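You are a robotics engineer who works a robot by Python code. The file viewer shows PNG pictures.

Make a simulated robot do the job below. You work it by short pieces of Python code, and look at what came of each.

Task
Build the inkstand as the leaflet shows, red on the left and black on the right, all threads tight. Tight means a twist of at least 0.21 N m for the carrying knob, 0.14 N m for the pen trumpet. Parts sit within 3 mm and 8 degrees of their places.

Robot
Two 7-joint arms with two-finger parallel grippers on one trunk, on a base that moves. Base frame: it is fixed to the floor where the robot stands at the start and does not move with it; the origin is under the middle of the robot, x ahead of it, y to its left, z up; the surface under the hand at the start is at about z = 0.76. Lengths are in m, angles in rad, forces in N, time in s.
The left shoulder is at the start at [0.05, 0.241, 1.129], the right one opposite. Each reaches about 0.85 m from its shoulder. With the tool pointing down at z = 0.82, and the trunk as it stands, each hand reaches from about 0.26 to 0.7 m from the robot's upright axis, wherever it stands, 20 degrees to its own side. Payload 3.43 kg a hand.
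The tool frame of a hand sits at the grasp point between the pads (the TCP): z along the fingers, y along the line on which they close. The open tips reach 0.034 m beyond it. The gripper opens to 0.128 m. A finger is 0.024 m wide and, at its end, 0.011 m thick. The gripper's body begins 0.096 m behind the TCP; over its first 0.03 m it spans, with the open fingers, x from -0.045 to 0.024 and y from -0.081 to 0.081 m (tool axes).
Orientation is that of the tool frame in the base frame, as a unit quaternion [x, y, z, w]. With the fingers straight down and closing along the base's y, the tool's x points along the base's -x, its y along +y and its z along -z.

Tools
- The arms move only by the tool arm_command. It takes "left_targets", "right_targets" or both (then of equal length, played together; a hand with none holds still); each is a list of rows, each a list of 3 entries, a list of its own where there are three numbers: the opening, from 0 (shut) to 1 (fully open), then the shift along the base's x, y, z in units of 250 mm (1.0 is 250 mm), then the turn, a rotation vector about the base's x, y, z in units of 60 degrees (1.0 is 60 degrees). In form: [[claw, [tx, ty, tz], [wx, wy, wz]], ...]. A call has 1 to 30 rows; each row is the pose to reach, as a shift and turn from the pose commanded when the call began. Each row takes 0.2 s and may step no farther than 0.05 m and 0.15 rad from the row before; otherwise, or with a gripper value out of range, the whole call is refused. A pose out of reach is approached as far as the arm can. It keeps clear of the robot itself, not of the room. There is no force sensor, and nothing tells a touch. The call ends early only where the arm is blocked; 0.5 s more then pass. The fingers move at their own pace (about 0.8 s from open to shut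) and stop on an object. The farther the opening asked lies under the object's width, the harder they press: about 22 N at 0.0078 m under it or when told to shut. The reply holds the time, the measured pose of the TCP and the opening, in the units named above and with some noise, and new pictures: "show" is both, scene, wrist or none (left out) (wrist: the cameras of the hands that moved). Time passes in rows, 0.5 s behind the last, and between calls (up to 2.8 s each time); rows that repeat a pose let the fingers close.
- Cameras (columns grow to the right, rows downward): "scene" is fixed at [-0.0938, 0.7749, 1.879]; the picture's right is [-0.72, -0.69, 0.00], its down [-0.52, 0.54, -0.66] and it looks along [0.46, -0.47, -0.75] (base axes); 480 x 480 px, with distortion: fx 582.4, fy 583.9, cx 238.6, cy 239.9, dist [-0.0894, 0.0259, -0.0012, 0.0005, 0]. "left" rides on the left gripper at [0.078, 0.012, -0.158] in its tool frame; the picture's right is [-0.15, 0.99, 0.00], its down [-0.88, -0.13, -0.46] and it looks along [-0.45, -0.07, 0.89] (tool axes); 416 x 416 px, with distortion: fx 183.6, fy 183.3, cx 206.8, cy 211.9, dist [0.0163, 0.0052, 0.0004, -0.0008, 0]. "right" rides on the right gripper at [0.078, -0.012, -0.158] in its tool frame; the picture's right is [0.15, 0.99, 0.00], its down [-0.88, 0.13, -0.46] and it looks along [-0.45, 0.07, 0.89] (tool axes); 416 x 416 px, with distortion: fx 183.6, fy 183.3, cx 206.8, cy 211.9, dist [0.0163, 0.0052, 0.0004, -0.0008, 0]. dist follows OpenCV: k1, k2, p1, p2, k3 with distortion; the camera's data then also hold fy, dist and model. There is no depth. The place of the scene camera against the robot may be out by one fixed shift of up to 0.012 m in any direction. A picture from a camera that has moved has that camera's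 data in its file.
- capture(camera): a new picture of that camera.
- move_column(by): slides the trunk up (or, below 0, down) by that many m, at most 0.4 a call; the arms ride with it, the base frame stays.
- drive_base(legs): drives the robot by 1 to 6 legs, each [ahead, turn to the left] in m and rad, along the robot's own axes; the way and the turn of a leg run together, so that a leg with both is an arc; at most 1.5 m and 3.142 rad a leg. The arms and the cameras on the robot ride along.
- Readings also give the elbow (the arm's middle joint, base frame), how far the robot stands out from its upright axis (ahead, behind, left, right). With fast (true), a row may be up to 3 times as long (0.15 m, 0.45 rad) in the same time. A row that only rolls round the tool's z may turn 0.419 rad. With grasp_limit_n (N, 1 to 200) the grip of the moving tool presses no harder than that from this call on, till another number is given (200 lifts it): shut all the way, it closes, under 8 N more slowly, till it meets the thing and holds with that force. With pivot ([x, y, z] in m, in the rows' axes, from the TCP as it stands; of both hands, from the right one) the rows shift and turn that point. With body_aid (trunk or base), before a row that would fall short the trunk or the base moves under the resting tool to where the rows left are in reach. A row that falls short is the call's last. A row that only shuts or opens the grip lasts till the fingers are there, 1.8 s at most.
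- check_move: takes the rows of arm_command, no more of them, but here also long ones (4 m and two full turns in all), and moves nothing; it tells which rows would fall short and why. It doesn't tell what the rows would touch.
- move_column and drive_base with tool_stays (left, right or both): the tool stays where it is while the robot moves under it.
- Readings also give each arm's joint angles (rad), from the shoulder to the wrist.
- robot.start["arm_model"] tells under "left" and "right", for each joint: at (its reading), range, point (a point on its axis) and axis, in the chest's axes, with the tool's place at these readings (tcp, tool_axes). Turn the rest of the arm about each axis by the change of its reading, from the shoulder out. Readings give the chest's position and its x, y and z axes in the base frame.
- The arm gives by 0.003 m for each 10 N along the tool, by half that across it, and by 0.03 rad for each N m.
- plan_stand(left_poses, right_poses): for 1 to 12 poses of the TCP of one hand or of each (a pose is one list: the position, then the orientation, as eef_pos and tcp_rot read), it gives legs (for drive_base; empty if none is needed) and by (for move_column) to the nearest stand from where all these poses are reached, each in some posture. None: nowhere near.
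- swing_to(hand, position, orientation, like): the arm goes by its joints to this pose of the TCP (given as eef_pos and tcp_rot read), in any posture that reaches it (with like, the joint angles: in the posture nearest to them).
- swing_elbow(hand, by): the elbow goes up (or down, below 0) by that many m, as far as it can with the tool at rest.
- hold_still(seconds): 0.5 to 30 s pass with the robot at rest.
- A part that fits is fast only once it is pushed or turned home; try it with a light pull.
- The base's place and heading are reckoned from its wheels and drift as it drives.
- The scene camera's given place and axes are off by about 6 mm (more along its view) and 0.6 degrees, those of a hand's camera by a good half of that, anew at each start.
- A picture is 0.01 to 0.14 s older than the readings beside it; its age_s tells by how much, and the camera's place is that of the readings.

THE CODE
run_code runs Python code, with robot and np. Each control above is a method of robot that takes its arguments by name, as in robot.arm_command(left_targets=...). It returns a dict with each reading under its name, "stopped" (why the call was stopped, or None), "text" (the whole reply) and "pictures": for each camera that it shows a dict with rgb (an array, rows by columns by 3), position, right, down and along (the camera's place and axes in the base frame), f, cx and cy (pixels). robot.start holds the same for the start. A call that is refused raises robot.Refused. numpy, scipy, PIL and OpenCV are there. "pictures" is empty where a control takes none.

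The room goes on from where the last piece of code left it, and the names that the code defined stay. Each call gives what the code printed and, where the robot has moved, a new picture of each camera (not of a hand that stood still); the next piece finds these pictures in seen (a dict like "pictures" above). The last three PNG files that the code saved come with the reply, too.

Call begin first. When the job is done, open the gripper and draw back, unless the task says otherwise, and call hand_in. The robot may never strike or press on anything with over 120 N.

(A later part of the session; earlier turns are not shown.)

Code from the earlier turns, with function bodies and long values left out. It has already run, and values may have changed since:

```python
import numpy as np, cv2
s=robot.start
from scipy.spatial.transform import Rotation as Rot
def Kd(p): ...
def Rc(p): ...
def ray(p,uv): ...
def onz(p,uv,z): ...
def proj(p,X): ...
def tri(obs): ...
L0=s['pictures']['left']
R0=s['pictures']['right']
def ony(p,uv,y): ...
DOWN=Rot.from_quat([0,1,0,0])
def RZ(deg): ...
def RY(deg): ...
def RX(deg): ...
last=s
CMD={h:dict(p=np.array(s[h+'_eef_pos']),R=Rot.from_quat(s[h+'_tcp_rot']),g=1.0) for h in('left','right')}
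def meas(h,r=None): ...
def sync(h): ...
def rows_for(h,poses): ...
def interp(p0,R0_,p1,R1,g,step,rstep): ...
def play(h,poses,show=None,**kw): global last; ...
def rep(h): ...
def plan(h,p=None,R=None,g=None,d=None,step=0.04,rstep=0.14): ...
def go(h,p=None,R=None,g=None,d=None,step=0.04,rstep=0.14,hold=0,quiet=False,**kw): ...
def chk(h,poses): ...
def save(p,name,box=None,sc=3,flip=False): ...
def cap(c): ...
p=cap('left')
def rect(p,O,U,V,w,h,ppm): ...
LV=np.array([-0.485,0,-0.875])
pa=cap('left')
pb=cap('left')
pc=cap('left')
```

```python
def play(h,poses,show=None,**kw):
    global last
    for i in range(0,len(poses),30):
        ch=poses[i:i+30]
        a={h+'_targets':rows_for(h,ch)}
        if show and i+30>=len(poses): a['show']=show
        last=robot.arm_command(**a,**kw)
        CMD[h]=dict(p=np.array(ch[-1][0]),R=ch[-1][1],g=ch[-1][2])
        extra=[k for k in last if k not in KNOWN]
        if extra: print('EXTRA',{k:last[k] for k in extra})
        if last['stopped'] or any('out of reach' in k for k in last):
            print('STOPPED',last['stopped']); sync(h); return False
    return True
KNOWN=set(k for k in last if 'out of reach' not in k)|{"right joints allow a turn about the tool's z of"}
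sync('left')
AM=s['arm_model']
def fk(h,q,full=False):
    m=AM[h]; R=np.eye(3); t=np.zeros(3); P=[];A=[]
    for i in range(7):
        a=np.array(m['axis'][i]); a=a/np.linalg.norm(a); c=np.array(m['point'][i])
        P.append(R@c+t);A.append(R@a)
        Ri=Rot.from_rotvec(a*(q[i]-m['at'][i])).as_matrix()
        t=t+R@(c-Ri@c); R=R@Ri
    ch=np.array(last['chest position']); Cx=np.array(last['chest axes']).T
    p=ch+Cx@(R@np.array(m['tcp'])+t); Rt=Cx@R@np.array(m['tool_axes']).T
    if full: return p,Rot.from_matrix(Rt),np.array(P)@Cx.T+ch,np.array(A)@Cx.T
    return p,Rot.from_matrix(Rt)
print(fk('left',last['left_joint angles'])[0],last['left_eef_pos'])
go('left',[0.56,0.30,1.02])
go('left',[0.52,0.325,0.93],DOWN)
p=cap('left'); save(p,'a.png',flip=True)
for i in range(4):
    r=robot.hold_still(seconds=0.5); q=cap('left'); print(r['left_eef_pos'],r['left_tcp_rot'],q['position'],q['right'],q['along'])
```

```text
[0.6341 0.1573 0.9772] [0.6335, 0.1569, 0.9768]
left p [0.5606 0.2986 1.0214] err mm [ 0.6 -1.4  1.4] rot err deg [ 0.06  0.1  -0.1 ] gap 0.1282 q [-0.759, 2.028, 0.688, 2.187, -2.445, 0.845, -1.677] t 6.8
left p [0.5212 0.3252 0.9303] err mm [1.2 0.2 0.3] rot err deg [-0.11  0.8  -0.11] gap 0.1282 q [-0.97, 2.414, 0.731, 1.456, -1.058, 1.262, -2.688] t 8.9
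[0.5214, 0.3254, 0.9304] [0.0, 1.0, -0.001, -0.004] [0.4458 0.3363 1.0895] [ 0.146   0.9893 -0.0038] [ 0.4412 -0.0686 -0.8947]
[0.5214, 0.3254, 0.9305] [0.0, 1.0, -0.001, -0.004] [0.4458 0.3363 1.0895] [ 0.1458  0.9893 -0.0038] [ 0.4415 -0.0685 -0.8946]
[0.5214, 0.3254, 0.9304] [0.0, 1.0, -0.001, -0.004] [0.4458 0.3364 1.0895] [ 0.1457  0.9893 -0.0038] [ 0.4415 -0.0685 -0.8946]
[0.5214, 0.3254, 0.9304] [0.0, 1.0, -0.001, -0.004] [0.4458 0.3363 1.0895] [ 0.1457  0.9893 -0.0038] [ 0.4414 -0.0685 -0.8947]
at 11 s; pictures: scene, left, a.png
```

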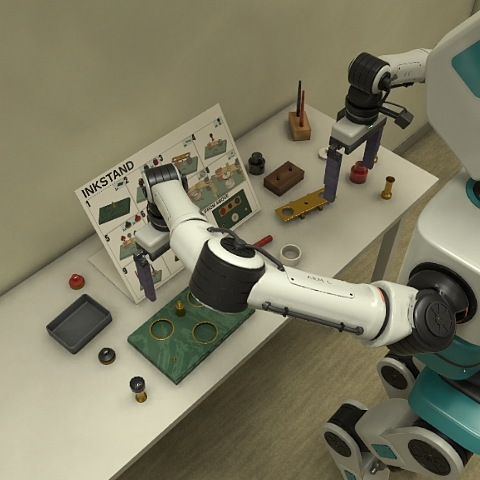

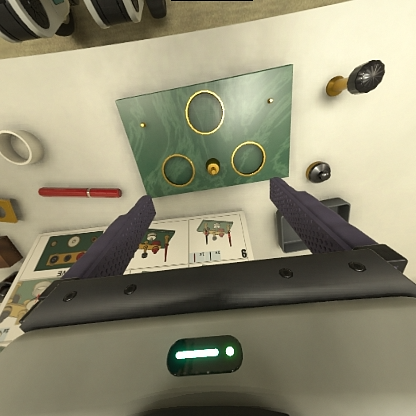

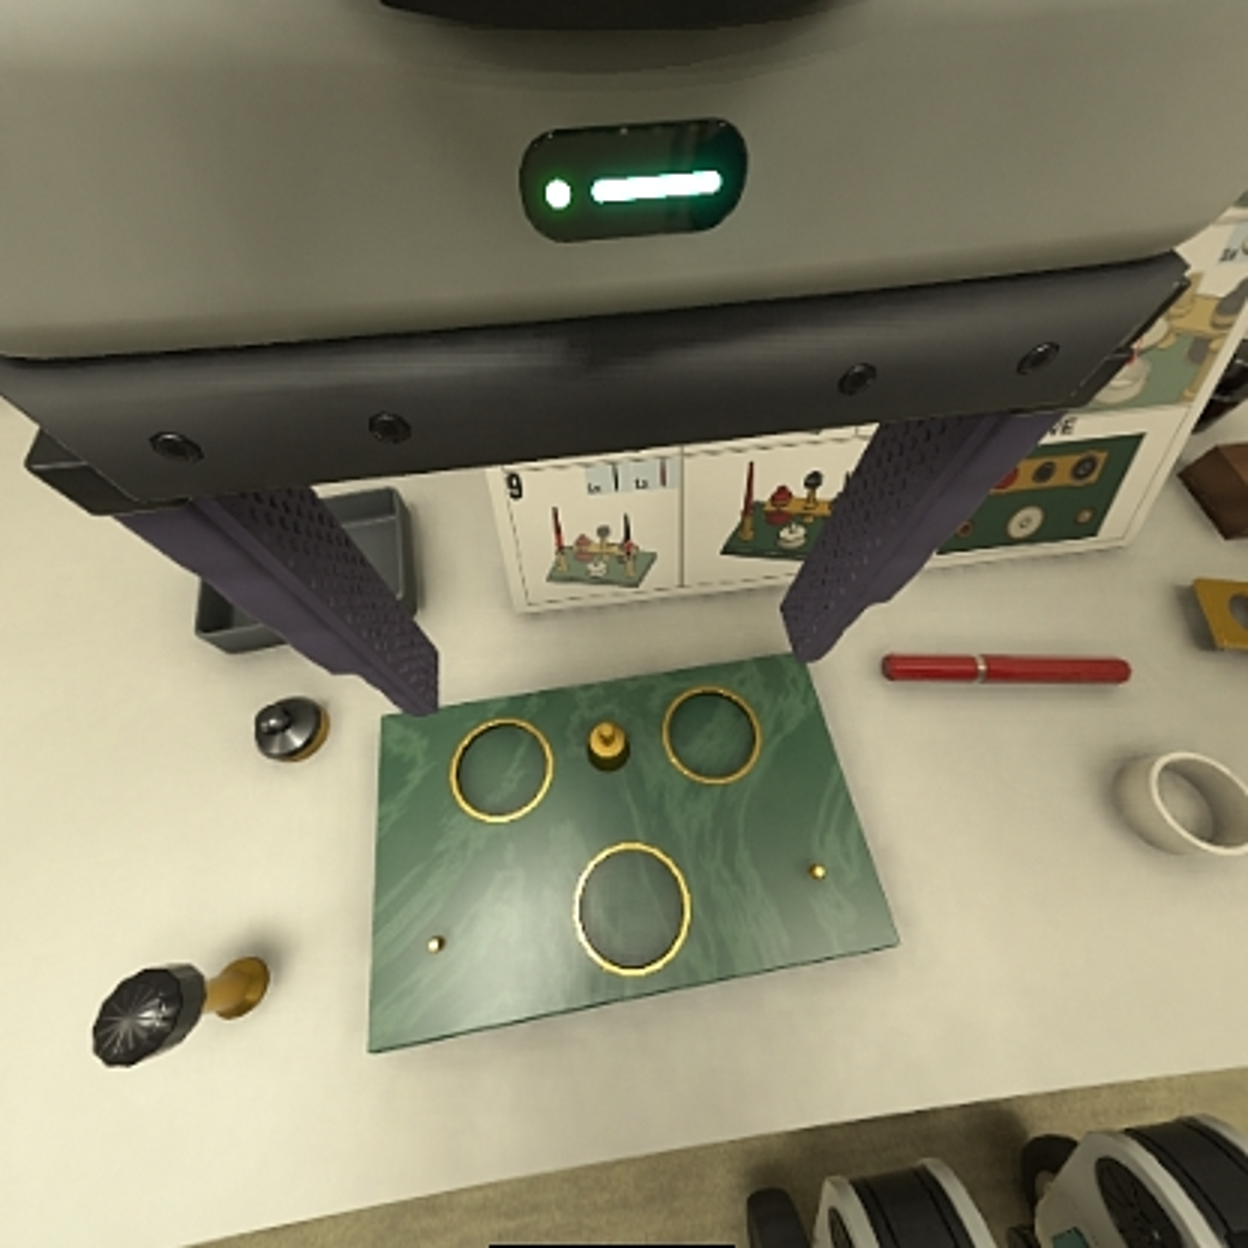

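```python
def look(h,n=1):
    global last
    last=robot.hold_still(seconds=0.5)
    p=cap(h); p['hand']=h; p['q']=last.get(h+'_joint angles')
    return p
VL=[look('left')]
C0=np.array([0.485,0.325,0.78])
def viewpose(target,yaw,tilt,dist,side=0):
    R=RZ(yaw)*RY(-tilt)*RX(side)*DOWN
    # target on the line: TCP + z*dist + x*0.03
    return np.array(target)-R.apply([0.02,0,dist]),R
for yaw,tilt,dist,side in [(30,0,0.12,0),(60,0,0.13,0),(90,0,0.12,0),(135,0,0.13,0),(180,0,0.12,0),(225,0,0.13,0),(270,0,0.12,0),(180,0,0.2,0),(90,20,0.16,0),(45,25,0.16,0),(0,25,0.15,0),(0,0,0.2,0),(0,10,0.16,-20)]:
    P,R=viewpose(C0,yaw,tilt,dist,side)
    if not go('left',P,R): break
    VL.append(look('left'))
def mosaic(ims,name,cols=4,sc=1):
    ims=[i['rgb'] if isinstance(i,dict) else i for i in ims]
    while len(ims)%cols: ims.append(np.zeros_like(ims[0]))
    save(np.vstack([np.hstack(ims[i:i+cols]) for i in range(0,len(ims),cols)]),name,sc=sc)
mosaic([v['rgb'][:300] for v in VL],'a.png')
```

```text
left p [0.5033 0.336  0.9005] err mm [1.  1.  0.5] rot err deg [-0.15  0.55  0.13] gap 0.1282 q [-0.953, 2.382, 0.637, 1.545, -1.072, 1.157, -2.15] t 12.6
left p [0.4955 0.3433 0.9114] err mm [0.5 1.  1.4] rot err deg [-0.37  0.18  0.1 ] gap 0.1282 q [-0.869, 2.388, 0.545, 1.578, -1.018, 1.129, -1.66] t 14.3
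left p [0.4852 0.3458 0.8999] err mm [ 0.2  0.8 -0.1] rot err deg [-0.57  0.08  0.16] gap 0.1282 q [-0.827, 2.403, 0.454, 1.627, -0.986, 1.058, -1.145] t 16.0
left p [0.4713 0.3413 0.9109] err mm [0.4 2.2 0.9] rot err deg [-0.39 -0.34 -0.03] gap 0.1282 q [-0.764, 2.391, 0.431, 1.705, -1.007, 1.049, -0.314] t 18.1
left p [0.4645 0.3267 0.9016] err mm [-0.5  1.7  1.6] rot err deg [ 0.11 -0.46  0.11] gap 0.1282 q [-0.798, 2.375, 0.487, 1.749, -1.072, 1.054, 0.557] t 20.2
left p [0.4717 0.31   0.9123] err mm [ 0.8 -0.9  2.3] rot err deg [ 0.49 -0.29  0.18] gap 0.1282 q [-0.806, 2.419, 0.518, 1.73, -1.045, 1.073, 1.36] t 22.3
left p [0.4855 0.3048 0.9009] err mm [ 0.5 -0.2  0.9] rot err deg [0.57 0.24 0.  ] gap 0.1282 q [-0.867, 2.459, 0.541, 1.667, -1.025, 1.066, 2.128] t 24.4
left p [0.4662 0.3252 0.9813] err mm [1.2 0.2 1.3] rot err deg [ 0.11 -0.69 -0.34] gap 0.1282 q [-0.785, 2.25, 0.773, 1.71, -1.133, 1.379, 0.581] t 27.6
left p [0.4857 0.2902 0.9386] err mm [0.7 1.1 1.4] rot err deg [-0.62  0.03 -0.16] gap 0.1282 q [-0.993, 2.539, 0.852, 1.679, -1.344, 1.449, -0.702] t 31.0
left p [0.4508 0.2903 0.9339] err mm [0.8 0.3 0.4] rot err deg [-0.35  0.22  0.13] gap 0.1282 q [-0.871, 2.328, 0.805, 2.128, -1.695, 1.309, -1.143] t 33.1
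left p [0.4398 0.3254 0.9246] err mm [0.1 0.4 0.2] rot err deg [-0.15  0.18 -0.39] gap 0.1282 q [-0.707, 1.878, 0.651, 2.236, -1.791, 1.093, -2.18] t 35.1
left p [0.5046 0.3241 0.9814] err mm [-0.4 -0.9  1.4] rot err deg [-0.23  0.57 -0.23] gap 0.1282 q [-0.89, 2.36, 0.813, 1.499, -1.075, 1.396, -2.655] t 36.9
left p [0.4788 0.3799 0.9335] err mm [0.2 0.2 2. ] rot err deg [ 0.01  0.41 -0.17] gap 0.1282 q [-0.906, 1.913, 0.801, 1.618, -1.054, 1.183, -2.965] t 38.4
at 39 s; pictures: scene, left, a.png
```

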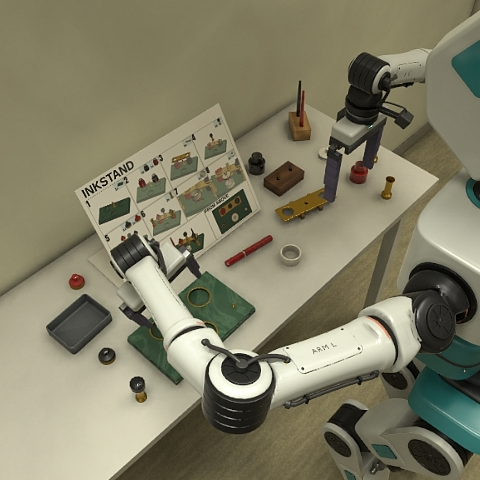

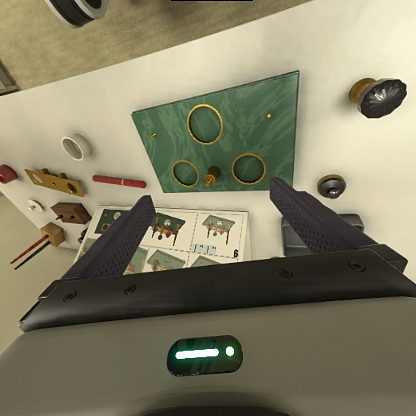

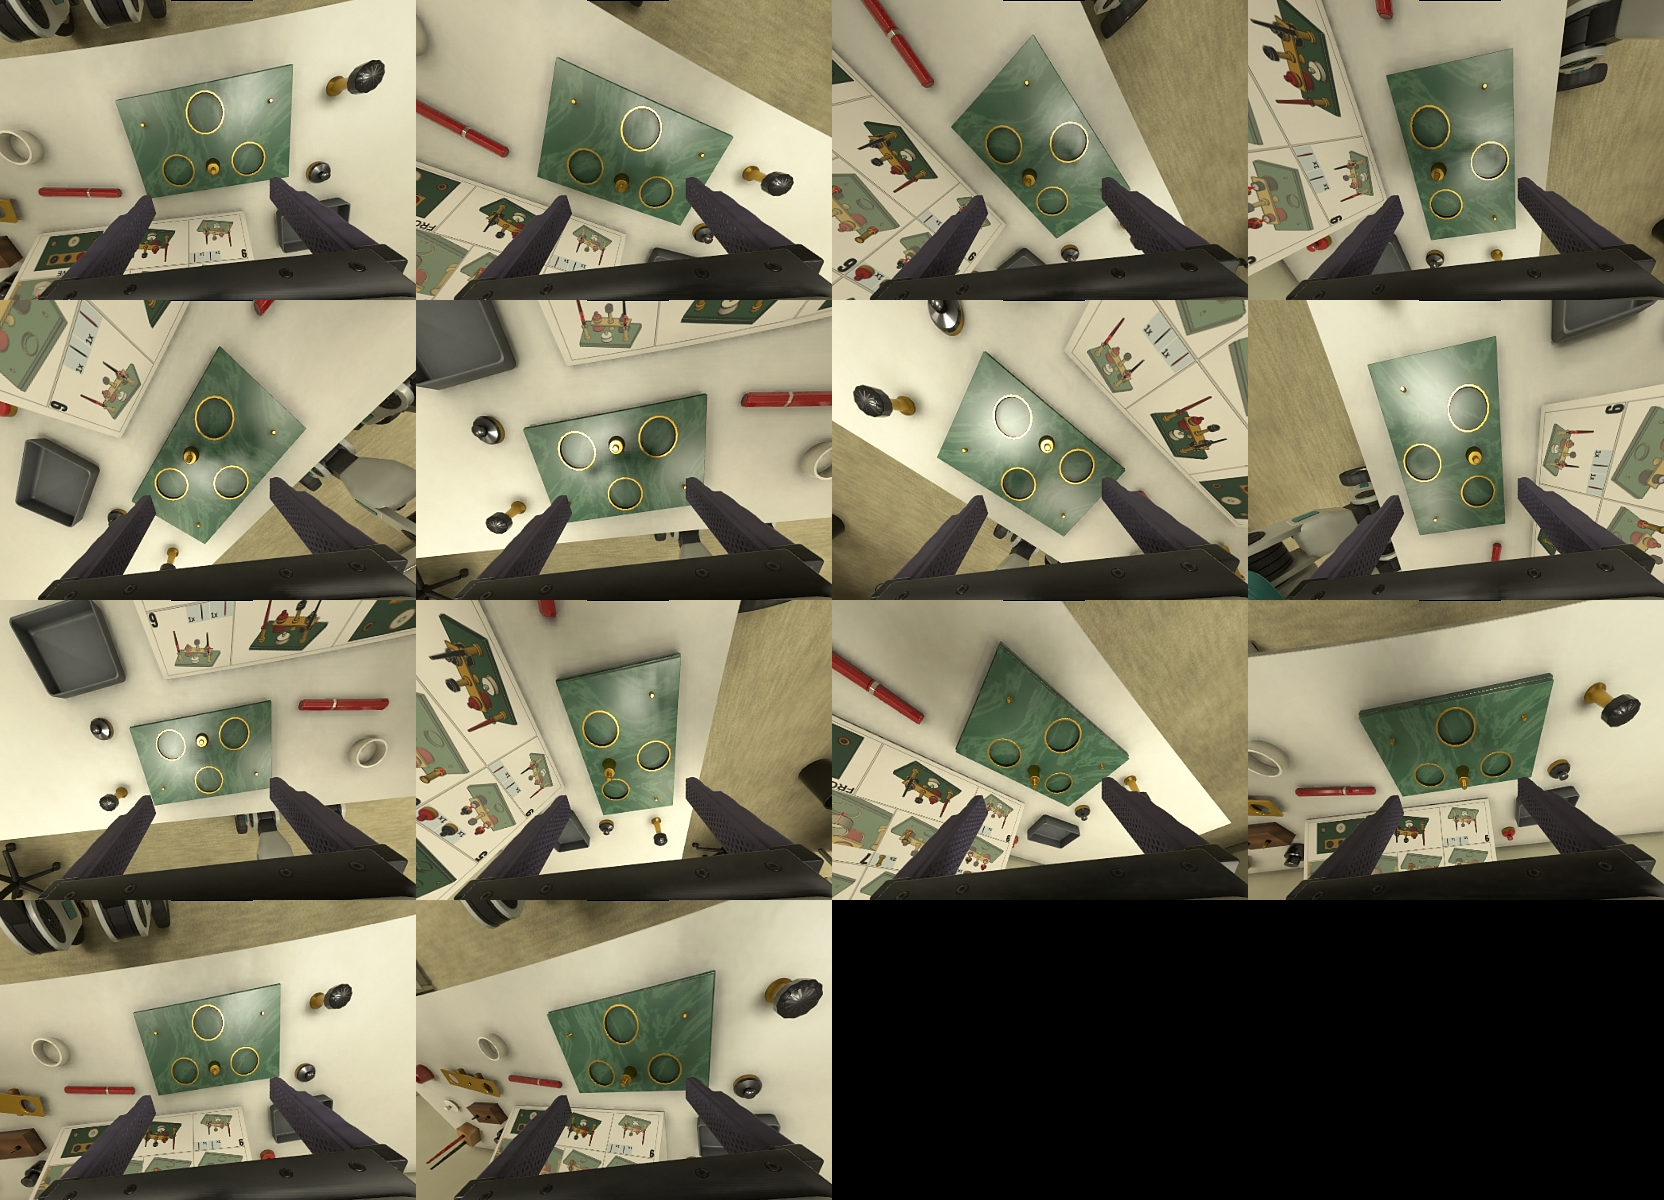

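```python
def top(p,x0,x1,y0,y1,z,ppm):
    # image: up = +x, left = +y
    return rect(p,[x1,y1,z],[0,-1,0],[-1,0,0],y1-y0,x1-x0,ppm)
mosaic([top(v,0.39,0.58,0.18,0.47,0.78,1500) for v in VL],'a.png')
save(VL[11],'b.png',box=(90,50,400,230),sc=4.5,flip=True)
```

```text
at 39 s; pictures: a.png, b.png
```

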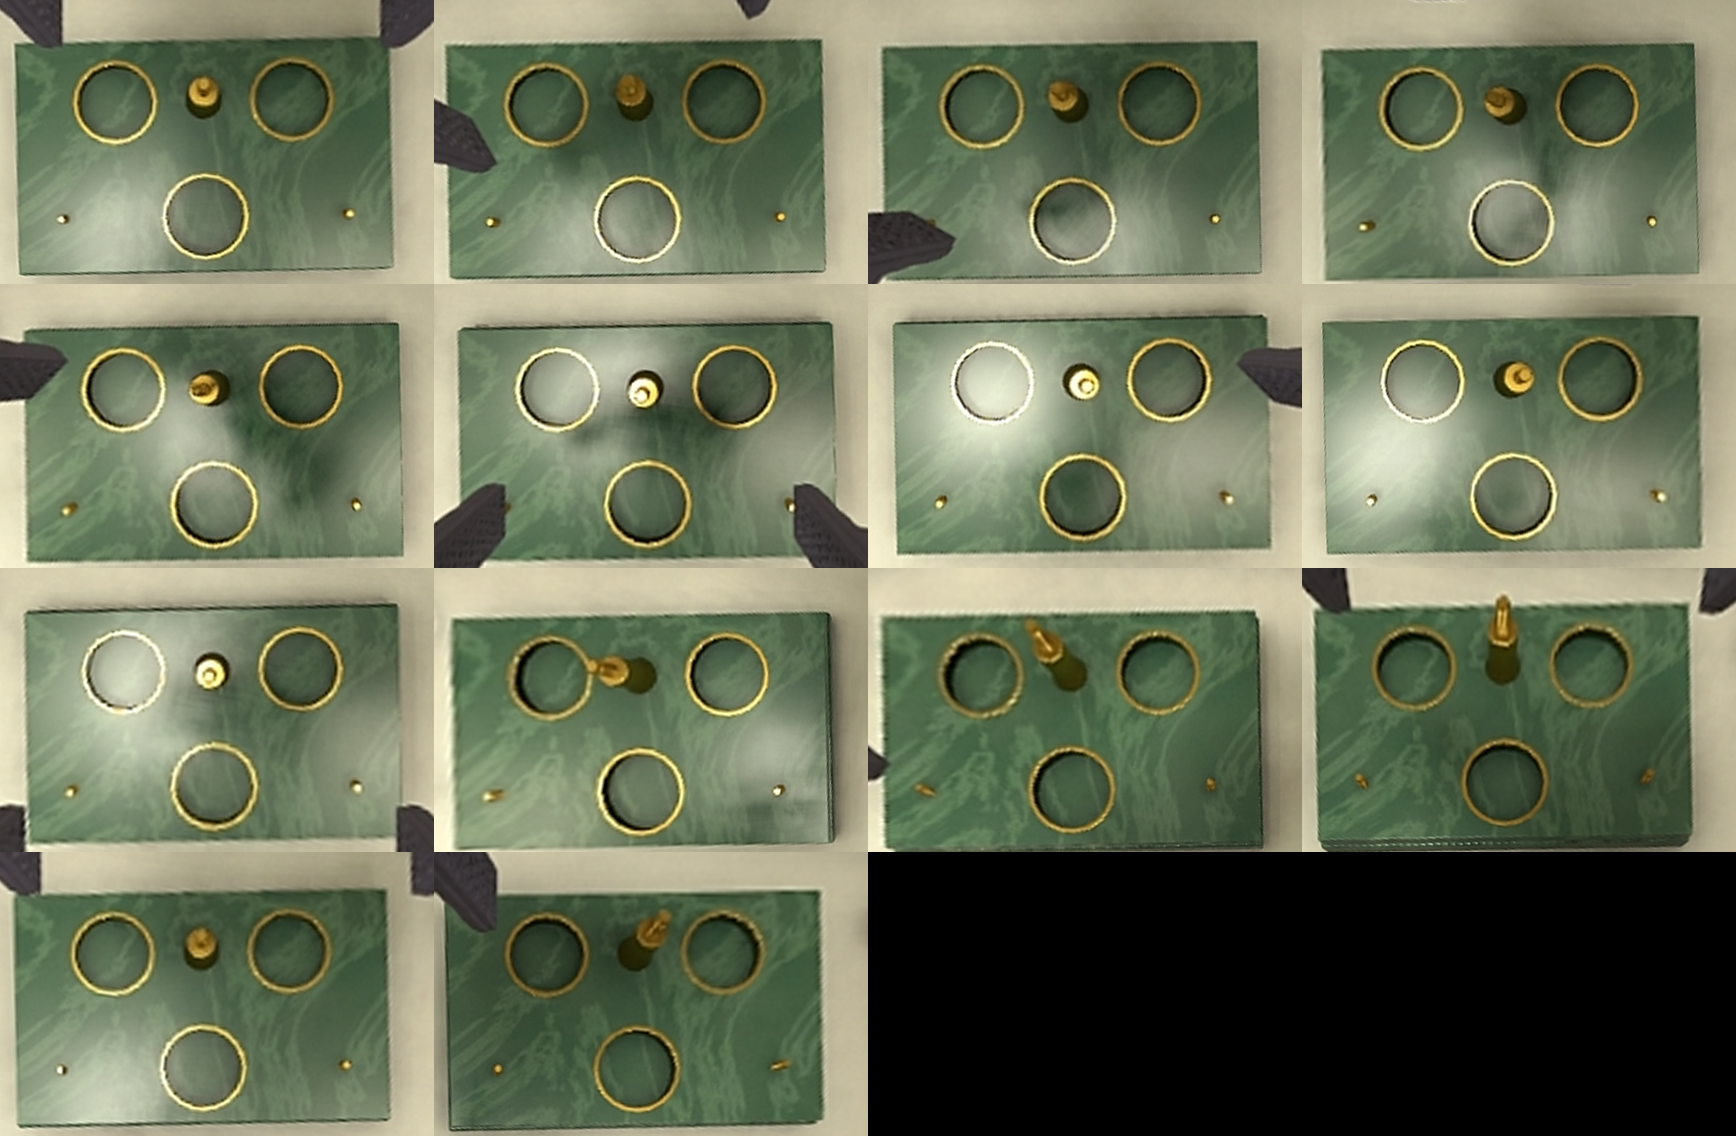

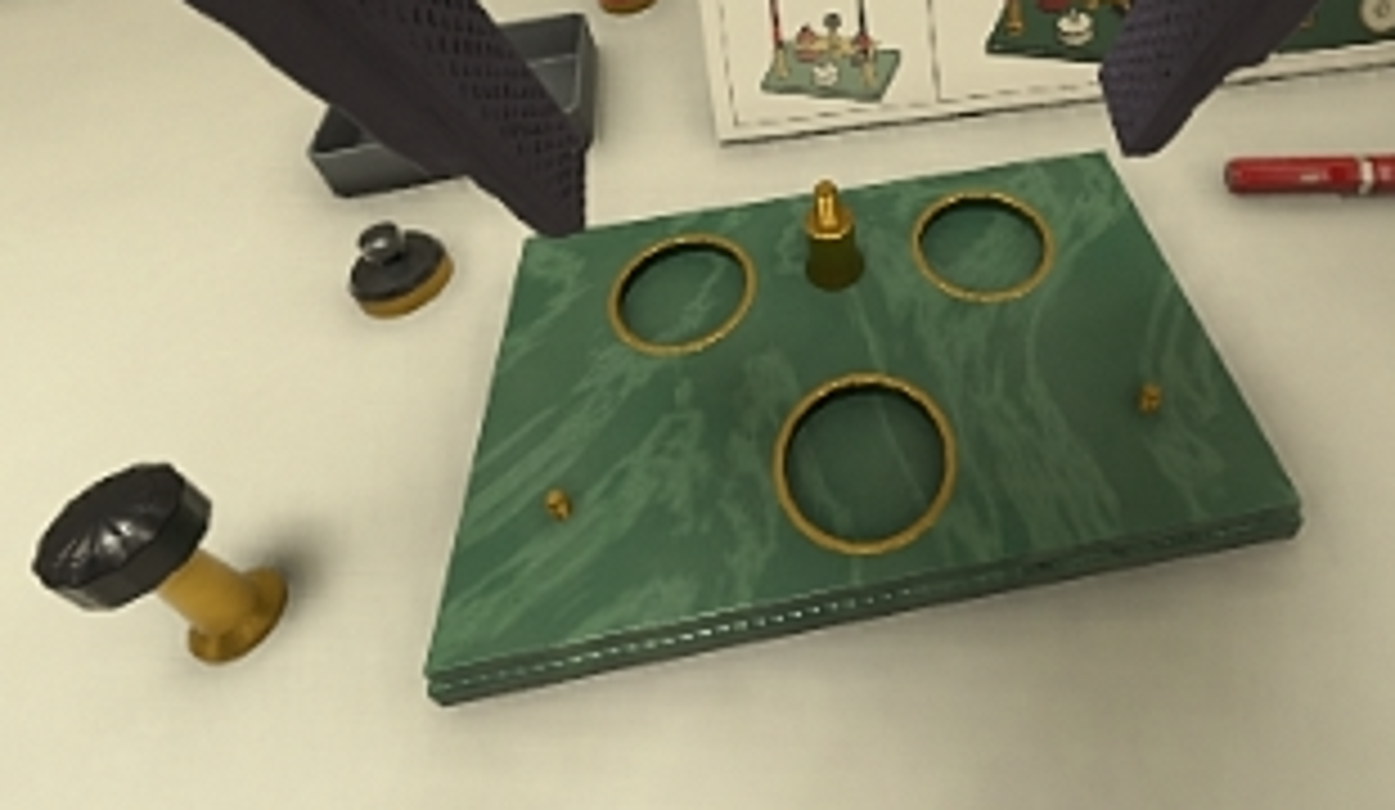

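```python
from scipy.optimize import least_squares
HE={'left':np.zeros(6),'right':np.zeros(6)}
def cor(p,he=None):
    if 'raw' in p: p=p['raw']
    he=HE[p['hand']] if he is None else he
    R=Rc(p); u,_,vt=np.linalg.svd(R); R=u@vt
    q=dict(p); q['raw']=p
    q['position']=np.array(p['position'])+R@he[:3]
    R2=R@Rot.from_rotvec(he[3:6]).as_matrix()
    q['right'],q['down'],q['along']=R2[:,0],R2[:,1],R2[:,2]
    return q
def selfmask(p):
    m=np.full((416,416),255,np.uint8)
    poly=np.array([(0,416),(0,275),(60,255),(140,188),(160,188),(160,215),(135,270),(290,255),(262,200),(262,170),(285,170),(416,235),(416,416)])
    if p['hand']=='right': poly=np.array([(0,416),(0,235),(131,172),(154,172),(154,200),(126,255),(281,270),(258,215),(258,190),(278,190),(356,255),(416,275),(416,416)])
    cv2.fillPoly(m,[poly],0); m[:4]=0
    return m
def hp(im,s1=1.0,s2=7):
    g=np.log(im.astype(np.float32).mean(2)+15)
    return cv2.GaussianBlur(g,(0,0),s1)-cv2.GaussianBlur(g,(0,0),s2)
def tracks(views,O,U,V,w,h,ref,ppm=1500,half=20,srch=12,n=60,thr=0.7,excl=None):
    O,U,V=map(lambda a:np.array(a,float),(O,U,V))
    ims=[hp(rect(v,O,U,V,w,h,ppm)) for v in views]
    ms=[rect({**v,'rgb':selfmask(v)},O,U,V,w,h,ppm)>250 for v in views]
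    m=cv2.erode(ms[ref].astype(np.uint8),np.ones((2*half+1,)*2,np.uint8))
    b=half+srch+1; m[:b]=0;m[-b:]=0;m[:,:b]=0;m[:,-b:]=0
    if excl:
        for X,rad in excl:
            c=(np.array(X)-O); cv2.circle(m,(int(c@U*ppm),int(c@V*ppm)),int(rad*ppm),0,-1)
    F=cv2.goodFeaturesToTrack(ims[ref],n,0.003,half*0.8,mask=m,blockSize=15).reshape(-1,2).astype(int)
    out=[]
    for x,y in F:
        T=ims[ref][y-half:y+half+1,x-half:x+half+1]; ob=[]
        for i,im in enumerate(ims):
            sl=np.s_[y-half-srch:y+half+srch+1,x-half-srch:x+half+srch+1]
            if not ms[i][y-half:y+half+1,x-half:x+half+1].all(): continue
            c=cv2.matchTemplate(im[sl],T,cv2.TM_CCOEFF_NORMED)
            j,k=np.unravel_index(c.argmax(),c.shape)
            if c[j,k]<thr or min(j,k)==0 or max(j,k)==2*srch: continue
            dx=0.5*(c[j,k-1]-c[j,k+1])/(c[j,k-1]-2*c[j,k]+c[j,k+1]);dy=0.5*(c[j-1,k]-c[j+1,k])/(c[j-1,k]-2*c[j,k]+c[j+1,k])
            X=O+U*(x+k-srch+dx)/ppm+V*(y+j-srch+dy)/ppm
            ob.append((i,proj(views[i],X)))
        if len(ob)>=3: out.append(ob)
    return out
def solve_he(views,TR,he0):
    idx=np.array([(t,i) for t,ob in enumerate(TR) for i,_ in ob]); uv=np.array([u for ob in TR for _,u in ob])
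    K,d=Kd(views[0]); xn=cv2.undistortPoints(uv.reshape(-1,1,2),K,d).reshape(-1,2); xh=np.c_[xn,np.ones(len(xn))]
    def f(he,full=False):
        vs=[cor(v,he) for v in views]; Rs=np.array([Rc(v) for v in vs])[idx[:,1]]; Ps=np.array([v['position'] for v in vs])[idx[:,1]]
        v=np.einsum('nij,nj->ni',Rs,xh); v/=np.linalg.norm(v,axis=1)[:,None]
        M=np.eye(3)-v[:,:,None]*v[:,None,:]
        A=np.zeros((len(TR),3,3));b=np.zeros((len(TR),3))
        np.add.at(A,idx[:,0],M);np.add.at(b,idx[:,0],np.einsum('nij,nj->ni',M,Ps))
        X=np.linalg.solve(A,b[...,None])[...,0]
        Xc=np.einsum('nji,nj->ni',Rs,X[idx[:,0]]-Ps)
        r=(Xc[:,:2]/Xc[:,2:]-xn)*183.5
        if full: return X,r
        return np.r_[r.ravel(),he[:3]/0.004*0.3,he[3:]/0.008*0.3]
    so=least_squares(f,he0,loss='soft_l1',f_scale=0.2,x_scale=1e-3)
    X,r=f(so.x,True)
    print('he mm',so.x[:3]*1000,'deg',np.degrees(so.x[3:]),'med',np.median(np.abs(r)),'n',len(r))
    print('sd',np.sqrt(np.diag(np.linalg.inv(so.jac.T@so.jac)))*0.2*1000)
    for i in range(len(views)):
        k=idx[:,1]==i
        if k.any(): print(i,k.sum(),np.round(np.median(r[k],0),2),end='; ')
    print()
    return so.x,X
zb=0.779
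for it in range(2):
    V=[cor(v) for v in VL]
    T1=tracks(V,[0.575,0.46,zb],[0,-1,0],[-1,0,0],0.27,0.18,0,half=16,srch=10 if it==0 else 4,n=80,thr=0.65,excl=[([0.522,0.326,zb],0.035)])
    T2=tracks(V,np.array([0.765,0.39,1.03])+LV*0.14,[0,-1,0],LV,0.3,0.17,3,half=18,srch=12,n=60)
    HE['left'],X=solve_he(VL,T1+T2,HE['left'])
    print(len(T1),len(T2),np.percentile(X[:len(T1),2],[10,25,50,75,90]))
```

```text
he mm [-1.1115 -1.1562  3.6094] deg [-0.0187 -0.5708  0.1189] med 0.30028161475284887 n 1322
sd [0.1873 0.1568 0.4573 0.3476 0.9713 1.5476]
0 103 [ 0.73 -0.16]; 1 83 [-0.33 -0.07]; 2 95 [ 0.04 -0.42]; 3 118 [-0.03  0.27]; 4 82 [0.28 1.25]; 5 68 [ 0.34 -0.73]; 6 69 [-0.4   0.24]; 7 82 [ 0.01 -0.42]; 8 92 [ 0.68 -0.06]; 9 112 [-0.37 -0.25]; 10 95 [-0.29  0.46]; 11 104 [-0.24 -0.18]; 12 110 [ 0.05 -0.05]; 13 109 [-0.04  0.28]; 
80 41 [0.7788 0.7803 0.7808 0.7811 0.7813]
he mm [-0.5282 -1.3345  3.7244] deg [-0.0483 -0.7547  0.3205] med 0.2572518889973358 n 1117
sd [0.1828 0.1398 0.4537 0.3565 0.9822 1.6225]
0 101 [ 0.64 -0.08]; 1 76 [-0.4  -0.11]; 2 72 [-0.03 -0.52]; 3 111 [-0.06  0.19]; 4 77 [0.29 1.05]; 5 51 [ 0.45 -0.87]; 6 90 [-0.25  0.16]; 7 96 [ 0.11 -0.23]; 8 40 [ 0.78 -0.16]; 9 51 [-0.45 -0.19]; 10 52 [-0.22  0.38]; 11 94 [-0.32 -0.13]; 12 108 [ 0.01 -0.03]; 13 98 [-0.03  0.28]; 
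80 37 [0.7792 0.7799 0.7804 0.7807 0.7811]
at 39 s; pictures: none, as the robot has not moved
```

```python
CAMT={}
for h,P0 in(('left',L0),('right',R0)):
    pass
def tool_from_cam(p):
    h=p['hand']; sg=1 if h=='left' else -1
    R=Rc(p)@CAMR[h].T
    u,_,vt=np.linalg.svd(R); R=u@vt
    return np.array(p['position'])-R@CAMP[h],Rot.from_matrix(R)
CAMR={};CAMP={}
for h,P0 in(('left',L0),('right',R0)):
    pp,RR=meas(h,s); print(RR.inv().apply(P0['position']-pp),RR.as_matrix().T@Rc(P0))
# nominal from description
a=np.radians(8.5); b=np.radians(27.1)
for h,sg in(('left',1),('right',-1)):
    r_=np.array([-sg*np.sin(a),np.cos(a),0]); e=np.array([-np.cos(a),-sg*np.sin(a),0]); z=np.array([0,0,1.])
    CAMR[h]=np.stack([r_,e*np.cos(b)-z*np.sin(b),e*np.sin(b)+z*np.cos(b)],1); CAMP[h]=np.array([0.078,sg*0.012,-0.158]); print(CAMR[h])
cmds=[(np.array([0.52,0.325,0.93]),DOWN)]+[viewpose(C0,*a) for a in [(30,0,0.12,0),(60,0,0.13,0),(90,0,0.12,0),(135,0,0.13,0),(180,0,0.12,0),(225,0,0.13,0),(270,0,0.12,0),(180,0,0.2,0),(90,20,0.16,0),(45,25,0.16,0),(0,25,0.15,0),(0,0,0.2,0),(0,10,0.16,-20)]]
def withtool(p,P,R):
    q=dict(p); q.pop('raw',None); h=p['hand']; M=R.as_matrix()@CAMR[h]
    q['position']=P+R.apply(CAMP[h]); q['right'],q['down'],q['along']=M.T; return q
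TR=T1+T2
print('commands'); solve_he([withtool(v,*c) for v,c in zip(VL,cmds)],TR,HE['left'])
print('fk'); solve_he([withtool(v,*fk('left',v['q'])) for v in VL],TR,HE['left'])
for v,c in zip(VL,cmds):
    P,R=tool_from_cam(v); P2,R2=fk('left',v['q'])
    print((P-c[0])*1000,np.degrees((R*c[1].inv()).as_rotvec()),'|',(P2-P)*1000,np.degrees((R2*R.inv()).as_rotvec()))
```

```text
[ 0.0777  0.0102 -0.1588] [[-0.1495 -0.8794 -0.4519]
 [ 0.9888 -0.134  -0.0662]
 [-0.0023 -0.4566  0.8896]]
[ 0.077  -0.0113 -0.1582] [[ 0.1467 -0.8804 -0.451 ]
 [ 0.9892  0.1302  0.0675]
 [-0.0008 -0.456   0.89  ]]
[[-0.1478 -0.8804 -0.4505]
 [ 0.989  -0.1316 -0.0673]
 [ 0.     -0.4555  0.8902]]
[[ 0.1478 -0.8804 -0.4505]
 [ 0.989   0.1316  0.0673]
 [ 0.     -0.4555  0.8902]]
commands
he mm [-1.4124 -0.1166  8.4551] deg [ 0.3972 -0.8465  0.8115] med 0.29542225849514503 n 1117
sd [0.2115 0.1576 0.5076 0.4462 1.2223 1.9948]
0 101 [ 0.28 -0.33]; 1 76 [0.12 0.01]; 2 72 [ 0.06 -0.3 ]; 3 111 [0.42 0.08]; 4 77 [-0.4   0.17]; 5 51 [-0.46 -0.02]; 6 90 [ 0.27 -0.28]; 7 96 [-0.35  0.25]; 8 40 [-0.14 -0.6 ]; 9 51 [ 0.09 -0.25]; 10 52 [ 0.32 -0.05]; 11 94 [-0.26  0.42]; 12 108 [-0.64  0.31]; 13 98 [ 0.32 -0.16]; 
fk
he mm [-3.7043  0.4319  4.4083] deg [ 0.0775  0.1373 -0.8234] med 0.20824328399349362 n 1117
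sd [0.1805 0.1329 0.4878 0.3737 0.9172 1.4427]
0 101 [-0.13  0.09]; 1 76 [-0.31  0.34]; 2 72 [-0.02 -0.71]; 3 111 [0.27 0.08]; 4 77 [-0.23  0.05]; 5 51 [ 0.19 -0.12]; 6 90 [-0.35 -0.05]; 7 96 [0.16 0.04]; 8 40 [ 0.58 -0.47]; 9 51 [0.43 0.16]; 10 52 [0.04 0.37]; 11 94 [ 0.17 -0.3 ]; 12 108 [-0.08 -0.11]; 13 98 [0.08 0.17]; 
[ 2.1833 -0.9107  0.7282] [-0.133   0.5937  0.1165] | [-1.9067  2.1287  0.337 ] [ 0.1221 -0.0834 -0.0512]
[1.7721 0.3269 2.0348] [-0.1937  0.4473  0.0428] | [-1.4409  0.1353 -1.4751] [-0.0113  0.1211 -0.1448]
[1.7781 0.6488 2.6477] [-0.4418  0.2129 -0.0697] | [-1.0767  0.0187 -1.2366] [ 0.045  -0.0279  0.0016]
[ 1.1776  0.625  -0.2027] [-0.5109  0.0646  0.1806] | [-0.9742 -0.5466  1.7501] [-0.0734 -0.0295 -0.1544]
[ 2.0703 -0.0782  1.8992] [-0.2564 -0.3943  0.0834] | [-1.6929  0.5925 -2.7881] [-0.0443  0.0163 -0.1468]
[-0.9144  1.5101  1.8956] [ 0.1346 -0.4688  0.0457] | [ 1.3855 -0.5523 -0.0433] [-0.0037 -0.0153  0.016 ]
[ 0.9092 -1.0524  1.0251] [ 0.3972 -0.3219  0.0211] | [0.1428 0.8314 0.3928] [-0.0703 -0.0526 -0.0666]
[-0.162  -1.6529  2.2261] [ 0.448   0.1455 -0.0444] | [ 0.0061  1.675  -0.8604] [ 0.0598 -0.0025 -0.1726]
[0.6791 1.0182 1.995 ] [ 0.1028 -0.5389  0.0489] | [-0.2131 -0.2521 -0.9482] [ 0.0474 -0.03   -0.0253]
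[0.4932 0.8916 1.1268] [-0.5882 -0.0596 -0.075 ] | [ 0.2412 -1.0288 -0.6682] [-0.0226  0.0621 -0.1322]
[0.4953 0.2777 1.1978] [-0.4406  0.2871  0.2809] | [-0.503   0.3843 -1.3144] [-0.0774 -0.0697 -0.052 ]
[ 1.8285 -0.3578  1.418 ] [-0.1795  0.2043 -0.0467] | [-1.4878 -0.11    0.5135] [ 0.0476 -0.063  -0.045 ]
[ 2.232  -1.6703  1.2029] [-0.1494  0.3168  0.0312] | [-1.4555  0.9125  0.6596] [-0.0113 -0.0283 -0.0893]
[0.4657 0.5388 2.0385] [ 0.0926  0.3315 -0.0739] | [-0.3413 -0.2455 -0.3241] [ 0.0581  0.0327 -0.1724]
at 39 s; pictures: none, as the robot has not moved
```

```python
def look(h,t=0.5):
    global last
    last=robot.hold_still(seconds=t)
    p=cap(h); p['hand']=h; p['q']=last.get(h+'_joint angles'); p['rd']={k:v for k,v in last.items() if k not in('pictures','text')}
    p['cmd']=(CMD[h]['p'].copy(),CMD[h]['R'])
    return p
def cmp(v):
    h=v['hand']; c=v['cmd']; P,R=tool_from_cam(v); P2,R2=fk(h,v['q']); P3,R3=meas(h,v['rd'])
    f=lambda P,R:'%s %s'%(np.round((P-c[0])*1000,1),np.round(np.degrees((R*c[1].inv()).as_rotvec()),2))
    print('cam',f(P,R),'| eef',f(P3,R3),'| fk',f(P2,R2),'| ch',v['rd']['chest position'],v['q'])
VL2=[]
go('left',[0.485,0.325,0.89],DOWN,quiet=True)
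for yaw in [0,40,80,120,160,200,240,280,240,160,80,0]:
    go('left',R=RZ(yaw)*DOWN,quiet=True,rstep=0.3); v=look('left'); VL2.append(v); cmp(v)
```

```text
cam [1.2 0.3 0.5] [-0.01  0.2   0.06] | eef [-1.1  0.5  0.9] [0.   0.34 0.  ] | fk [0.8 0.3 1.7] [ 0.03  0.31 -0.12] | ch [0.0013, 0.0001, 1.1294] [-0.977, 2.32, 0.7, 1.648, -1.175, 1.166, -2.576]
cam [1.8 0.9 1.2] [-0.08  0.17  0.14] | eef [2.1 1.6 0.9] [ 0.03  0.25 -0.01] | fk [1.7 0.7 2.3] [-0.1   0.24  0.05] | ch [0.0013, 0.0001, 1.1294] [-0.925, 2.367, 0.606, 1.644, -1.105, 1.11, -1.908]
cam [0.1 0.6 0.5] [-0.26  0.15  0.25] | eef [-0.4  0.6  0.1] [-0.32  0.03  0.18] | fk [ 0.3 -0.4  1.2] [-0.24  0.18  0.07] | ch [0.0004, -0.0001, 1.1292] [-0.887, 2.41, 0.529, 1.648, -1.044, 1.058, -1.236]
cam [1.1 1.  1.1] [-0.36 -0.16 -0.14] | eef [-0.2  0.8  0.2] [-0.31 -0.08 -0.16] | fk [0.9 0.7 1.5] [-0.33 -0.2  -0.23] | ch [0.0004, -0.0001, 1.1294] [-0.86, 2.438, 0.475, 1.651, -1.002, 1.019, -0.567]
cam [-0.   1.7  1.2] [-0.2  -0.3  -0.05] | eef [-0.2  0.9  0. ] [-0.29 -0.3  -0.04] | fk [0.5 0.6 1.1] [-0.17 -0.27 -0.15] | ch [0.0004, -0.0001, 1.1292] [-0.859, 2.438, 0.475, 1.655, -1.007, 1.018, 0.138]
cam [0.  0.3 0.6] [-0.09 -0.41 -0.04] | eef [-0.2  0.2  0.9] [ 0.08 -0.45 -0.3 ] | fk [0.5 0.3 1.1] [ 0.08 -0.37 -0.2 ] | ch [0.0004, -0.0001, 1.1292] [-0.866, 2.429, 0.492, 1.658, -1.028, 1.028, 0.85]
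cam [ 0.8 -0.5  2.3] [ 0.27 -0.24  0.03] | eef [-0.2  0.   0.7] [ 0.27 -0.24 -0.16] | fk [0.2 0.1 2. ] [ 0.25 -0.35 -0.13] | ch [-0.0005, -0.0, 1.1285] [-0.871, 2.423, 0.508, 1.656, -1.04, 1.042, 1.557]
cam [ 0.8 -0.4  1.8] [ 0.39 -0.03 -0.  ] | eef [ 0.8 -0.1  2.6] [ 0.42 -0.21 -0.18] | fk [ 1.2 -0.3  2.9] [ 0.35 -0.19 -0.16] | ch [0.0005, -0.0005, 1.1303] [-0.881, 2.417, 0.522, 1.653, -1.051, 1.052, 2.26]
cam [ 0.8 -0.6  1.1] [ 0.33 -0.38 -0.19] | eef [0.9 0.1 2.3] [ 0.33 -0.34 -0.25] | fk [ 1.1 -0.1  2.7] [ 0.27 -0.34 -0.29] | ch [0.0005, -0.0005, 1.1298] [-0.923, 2.363, 0.609, 1.656, -1.124, 1.105, 1.593]
cam [0.5 0.9 1.1] [-0.13 -0.4   0.14] | eef [0.3 0.8 0.3] [-0.06 -0.34  0.08] | fk [ 0.9 -0.2  2.3] [-0.16 -0.37  0.12] | ch [0.0005, -0.0005, 1.1303] [-0.986, 2.304, 0.719, 1.656, -1.197, 1.166, 0.23]
cam [2.2 0.6 0.6] [-0.39 -0.11  0.16] | eef [0.2 0.8 0. ] [-0.59 -0.19  0.18] | fk [0.5 0.3 0.3] [-0.4  -0.07  0.13] | ch [0.0001, -0.0002, 1.1276] [-1.004, 2.292, 0.749, 1.649, -1.206, 1.187, -1.168]
cam [ 0.9 -0.2  1.4] [-0.17  0.44  0.06] | eef [0.1 1.1 0.2] [0.   0.46 0.  ] | fk [0.2 0.3 1.1] [-0.08  0.47 -0.04] | ch [0.0001, -0.0002, 1.1277] [-1.007, 2.299, 0.752, 1.641, -1.201, 1.199, -2.569]
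at 58 s; pictures: scene, left
```

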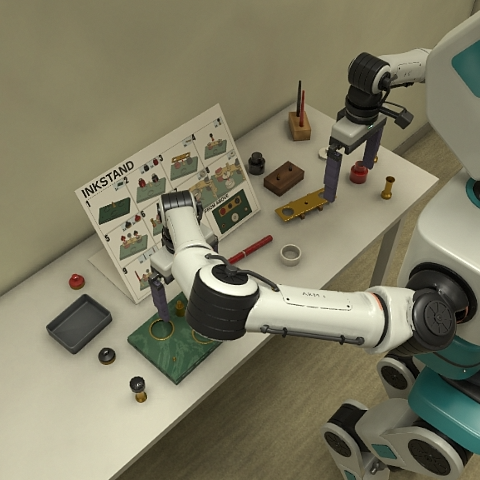

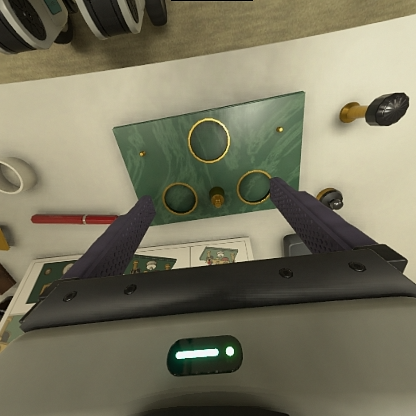

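```python
CHEST=np.array([0.0004,0.0,1.129])
def fk(h,q,full=False):
    m=AM[h]; R=np.eye(3); t=np.zeros(3); P=[];A=[]
    for i in range(7):
        a=np.array(m['axis'][i]); a=a/np.linalg.norm(a); c=np.array(m['point'][i])
        P.append(R@c+t);A.append(R@a)
        Ri=Rot.from_rotvec(a*(q[i]-m['at'][i])).as_matrix()
        t=t+R@(c-Ri@c); R=R@Ri
    p=CHEST+(R@np.array(m['tcp'])+t); Rt=R@np.array(m['tool_axes']).T
    if full: return p,Rot.from_matrix(Rt),np.array(P)+CHEST,np.array(A)
    return p,Rot.from_matrix(Rt)
def fused(v):
    h=v['hand']; L=[tool_from_cam(v),fk(h,v['q'])]
    if 'rd' in v: L.append(meas(h,v['rd']))
    return np.mean([l[0] for l in L],0),Rot.from_quat([l[1].as_quat() for l in L]).mean()
def fuse(v):
    P,R=fused(v); q=withtool(v,P,R); q['tool']=(P,R); return q
def ba(views,TR,he0,sp=0.0004,sr=0.001,spx=0.15,fixhe=False):
    N=len(views)
    idx=np.array([(t,i) for t,ob in enumerate(TR) for i,_ in ob]); uv=np.array([u for ob in TR for _,u in ob])
    K,d=Kd(views[0]); xn=cv2.undistortPoints(uv.reshape(-1,1,2),K,d).reshape(-1,2); xh=np.c_[xn,np.ones(len(xn))]
    h=views[0]['hand']; TP=np.array([v['tool'][0] for v in views]); TRm=np.array([v['tool'][1].as_matrix() for v in views])
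    def cams(x):
        he=x[:6]; D=x[6:].reshape(N,6)
        Rt=Rot.from_rotvec(D[:,3:]).as_matrix()@TRm; Pt=TP+D[:,:3]
        return Rt@(CAMR[h]@Rot.from_rotvec(he[3:]).as_matrix()),Pt+Rt@(CAMP[h]+CAMR[h]@he[:3])
    W=np.ones((len(idx),1))
    def f(x,full=False):
        Rs,Ps=cams(x); Rs=Rs[idx[:,1]];Ps=Ps[idx[:,1]]
        v=np.einsum('nij,nj->ni',Rs,xh); v/=np.linalg.norm(v,axis=1)[:,None]
        M=(np.eye(3)-v[:,:,None]*v[:,None,:])*(W**2)[:,:,None]
        A=np.zeros((len(TR),3,3));b=np.zeros((len(TR),3))
        np.add.at(A,idx[:,0],M);np.add.at(b,idx[:,0],np.einsum('nij,nj->ni',M,Ps))
        X=np.linalg.solve(A,b[...,None])[...,0]
        Xc=np.einsum('nji,nj->ni',Rs,X[idx[:,0]]-Ps)
        r=(Xc[:,:2]/Xc[:,2:]-xn)*183.5
        if full: return X,r
        D=x[6:].reshape(N,6)
        return np.r_[(r*W).ravel()/spx,x[:3]/0.003,x[3:6]/0.006,D[:,:3].ravel()/sp,D[:,3:].ravel()/sr]
    x=np.r_[he0,np.zeros(6*N)]
    for it in range(6):
        r0=f(x); J=np.stack([(f(x+1e-6*np.eye(len(x))[i])-r0)/1e-6 for i in range(len(x))],1)
        x=x-np.linalg.lstsq(J,r0,rcond=None)[0]
        X,r=f(x,True); W[:,0]=1/np.sqrt(1+(np.linalg.norm(r,axis=1)/0.25)**2)
    sd=np.sqrt(np.diag(np.linalg.inv(J.T@J)))
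    print('he mm',x[:3]*1000,'deg',np.degrees(x[3:6]),'sd',sd[:3]*1000,np.degrees(sd[3:6]),'med',np.median(np.abs(r)),len(r))
    D=x[6:].reshape(N,6); print('view dev rms mm',D[:,:3].std(0)*1000,np.degrees(D[:,3:].std(0)))
    Rs,Ps=cams(x); out=[]
    for v,R,P in zip(views,Rs,Ps):
        q=dict(v);q['raw']=v;q['position']=P;q['right'],q['down'],q['along']=R.T; out.append(q)
    return x[:6],X,out
FL=[fuse(v) for v in VL+VL2]
V=[cor(v) for v in FL]
for it in range(2):
    T1=tracks(V,[0.575,0.46,0.7805],[0,-1,0],[-1,0,0],0.27,0.18,0,half=16,srch=8 if it==0 else 4,n=80,thr=0.65,excl=[([0.522,0.326,zb],0.035)])
    T2=tracks(V,np.array([0.765,0.39,1.03])+LV*0.14,[0,-1,0],LV,0.3,0.17,3,half=18,srch=12,n=60)
    HE['left'],X,V=ba(FL,T1+T2,HE['left'])
    print(len(T1),len(T2),np.percentile(X[:len(T1),2],[10,25,50,75,90]))
print('cam in tool',CAMP['left']+CAMR['left']@HE['left'][:3])
```

```text
he mm [-2.5091 -0.0516  1.8294] deg [-0.023  -0.2962 -0.0244] sd [0.1877 0.3424 0.8918] [0.0189 0.054  0.0892] med 0.07867896685941944 2354
view dev rms mm [0.3272 0.3398 0.4872] [0.0251 0.0308 0.0433]
80 41 [0.7806 0.7814 0.7817 0.7819 0.7821]
he mm [-2.5587  0.0168  1.872 ] deg [-0.0146 -0.2772 -0.0624] sd [0.1889 0.3431 0.8919] [0.0191 0.0542 0.0893] med 0.07269721282371656 2204
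view dev rms mm [0.3578 0.3317 0.4957] [0.026 0.031 0.043]
80 36 [0.7812 0.7815 0.7819 0.782  0.7823]
cam in tool [ 0.0775  0.0093 -0.1563]
at 58 s; pictures: none, as the robot has not moved
```

```python
def medtop(views,x0,x1,y0,y1,z,ppm):
    A=[]
    for v in views:
        im=top(v,x0,x1,y0,y1,z,ppm).astype(np.float32); m=top({**v,'rgb':selfmask(v)},x0,x1,y0,y1,z,ppm)>250
        im[~m]=np.nan; A.append(im)
    return np.nan_to_num(np.nanmedian(A,0)).astype(np.uint8)
VB=V
M=medtop(VB,0.39,0.58,0.19,0.46,0.782,5000); save(M,'a.png',sc=1)
# ring fits
from scipy.ndimage import map_coordinates
def samp(v,X,ch):
    uv=proj(v,X); return map_coordinates(ch,[uv[:,1],uv[:,0]],order=3,mode='nearest'),map_coordinates(selfmask(v),[uv[:,1],uv[:,0]],order=0)>0
th=np.linspace(0,2*np.pi,72,endpoint=False); CIR=np.c_[np.cos(th),np.sin(th),0*th]
from scipy.optimize import minimize
from scipy.ndimage import spline_filter
chs=[spline_filter(cv2.GaussianBlur(v['rgb'][...,0].astype(float),(0,0),0.5)) for v in VB]
def ringscore(x):
    sc=0
    for v,ch in zip(VB,chs):
        uv=proj(v,x[:3]/1000+CIR*x[3]/1000); sc+=map_coordinates(ch,[uv[:,1],uv[:,0]],order=3,prefilter=False).mean()
    return -sc
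RING={}
for n,c in(('L',[0.513,0.384]),('R',[0.515,0.266]),('F',[0.437,0.324])):
    x0=np.r_[c,0.785,0.027]*1000
    so=minimize(ringscore,x0,method='Nelder-Mead',options=dict(initial_simplex=np.vstack([x0,x0+np.eye(4)*1.5]),xatol=0.02)); print(n,so.x); RING[n]=so.x/1000
```

```text
L [511.1767 390.6825 781.7648  26.0811]
R [513.016  273.9989 781.969   26.049 ]
F [435.7376 331.1409 781.8759  27.058 ]
at 58 s; pictures: a.png
```

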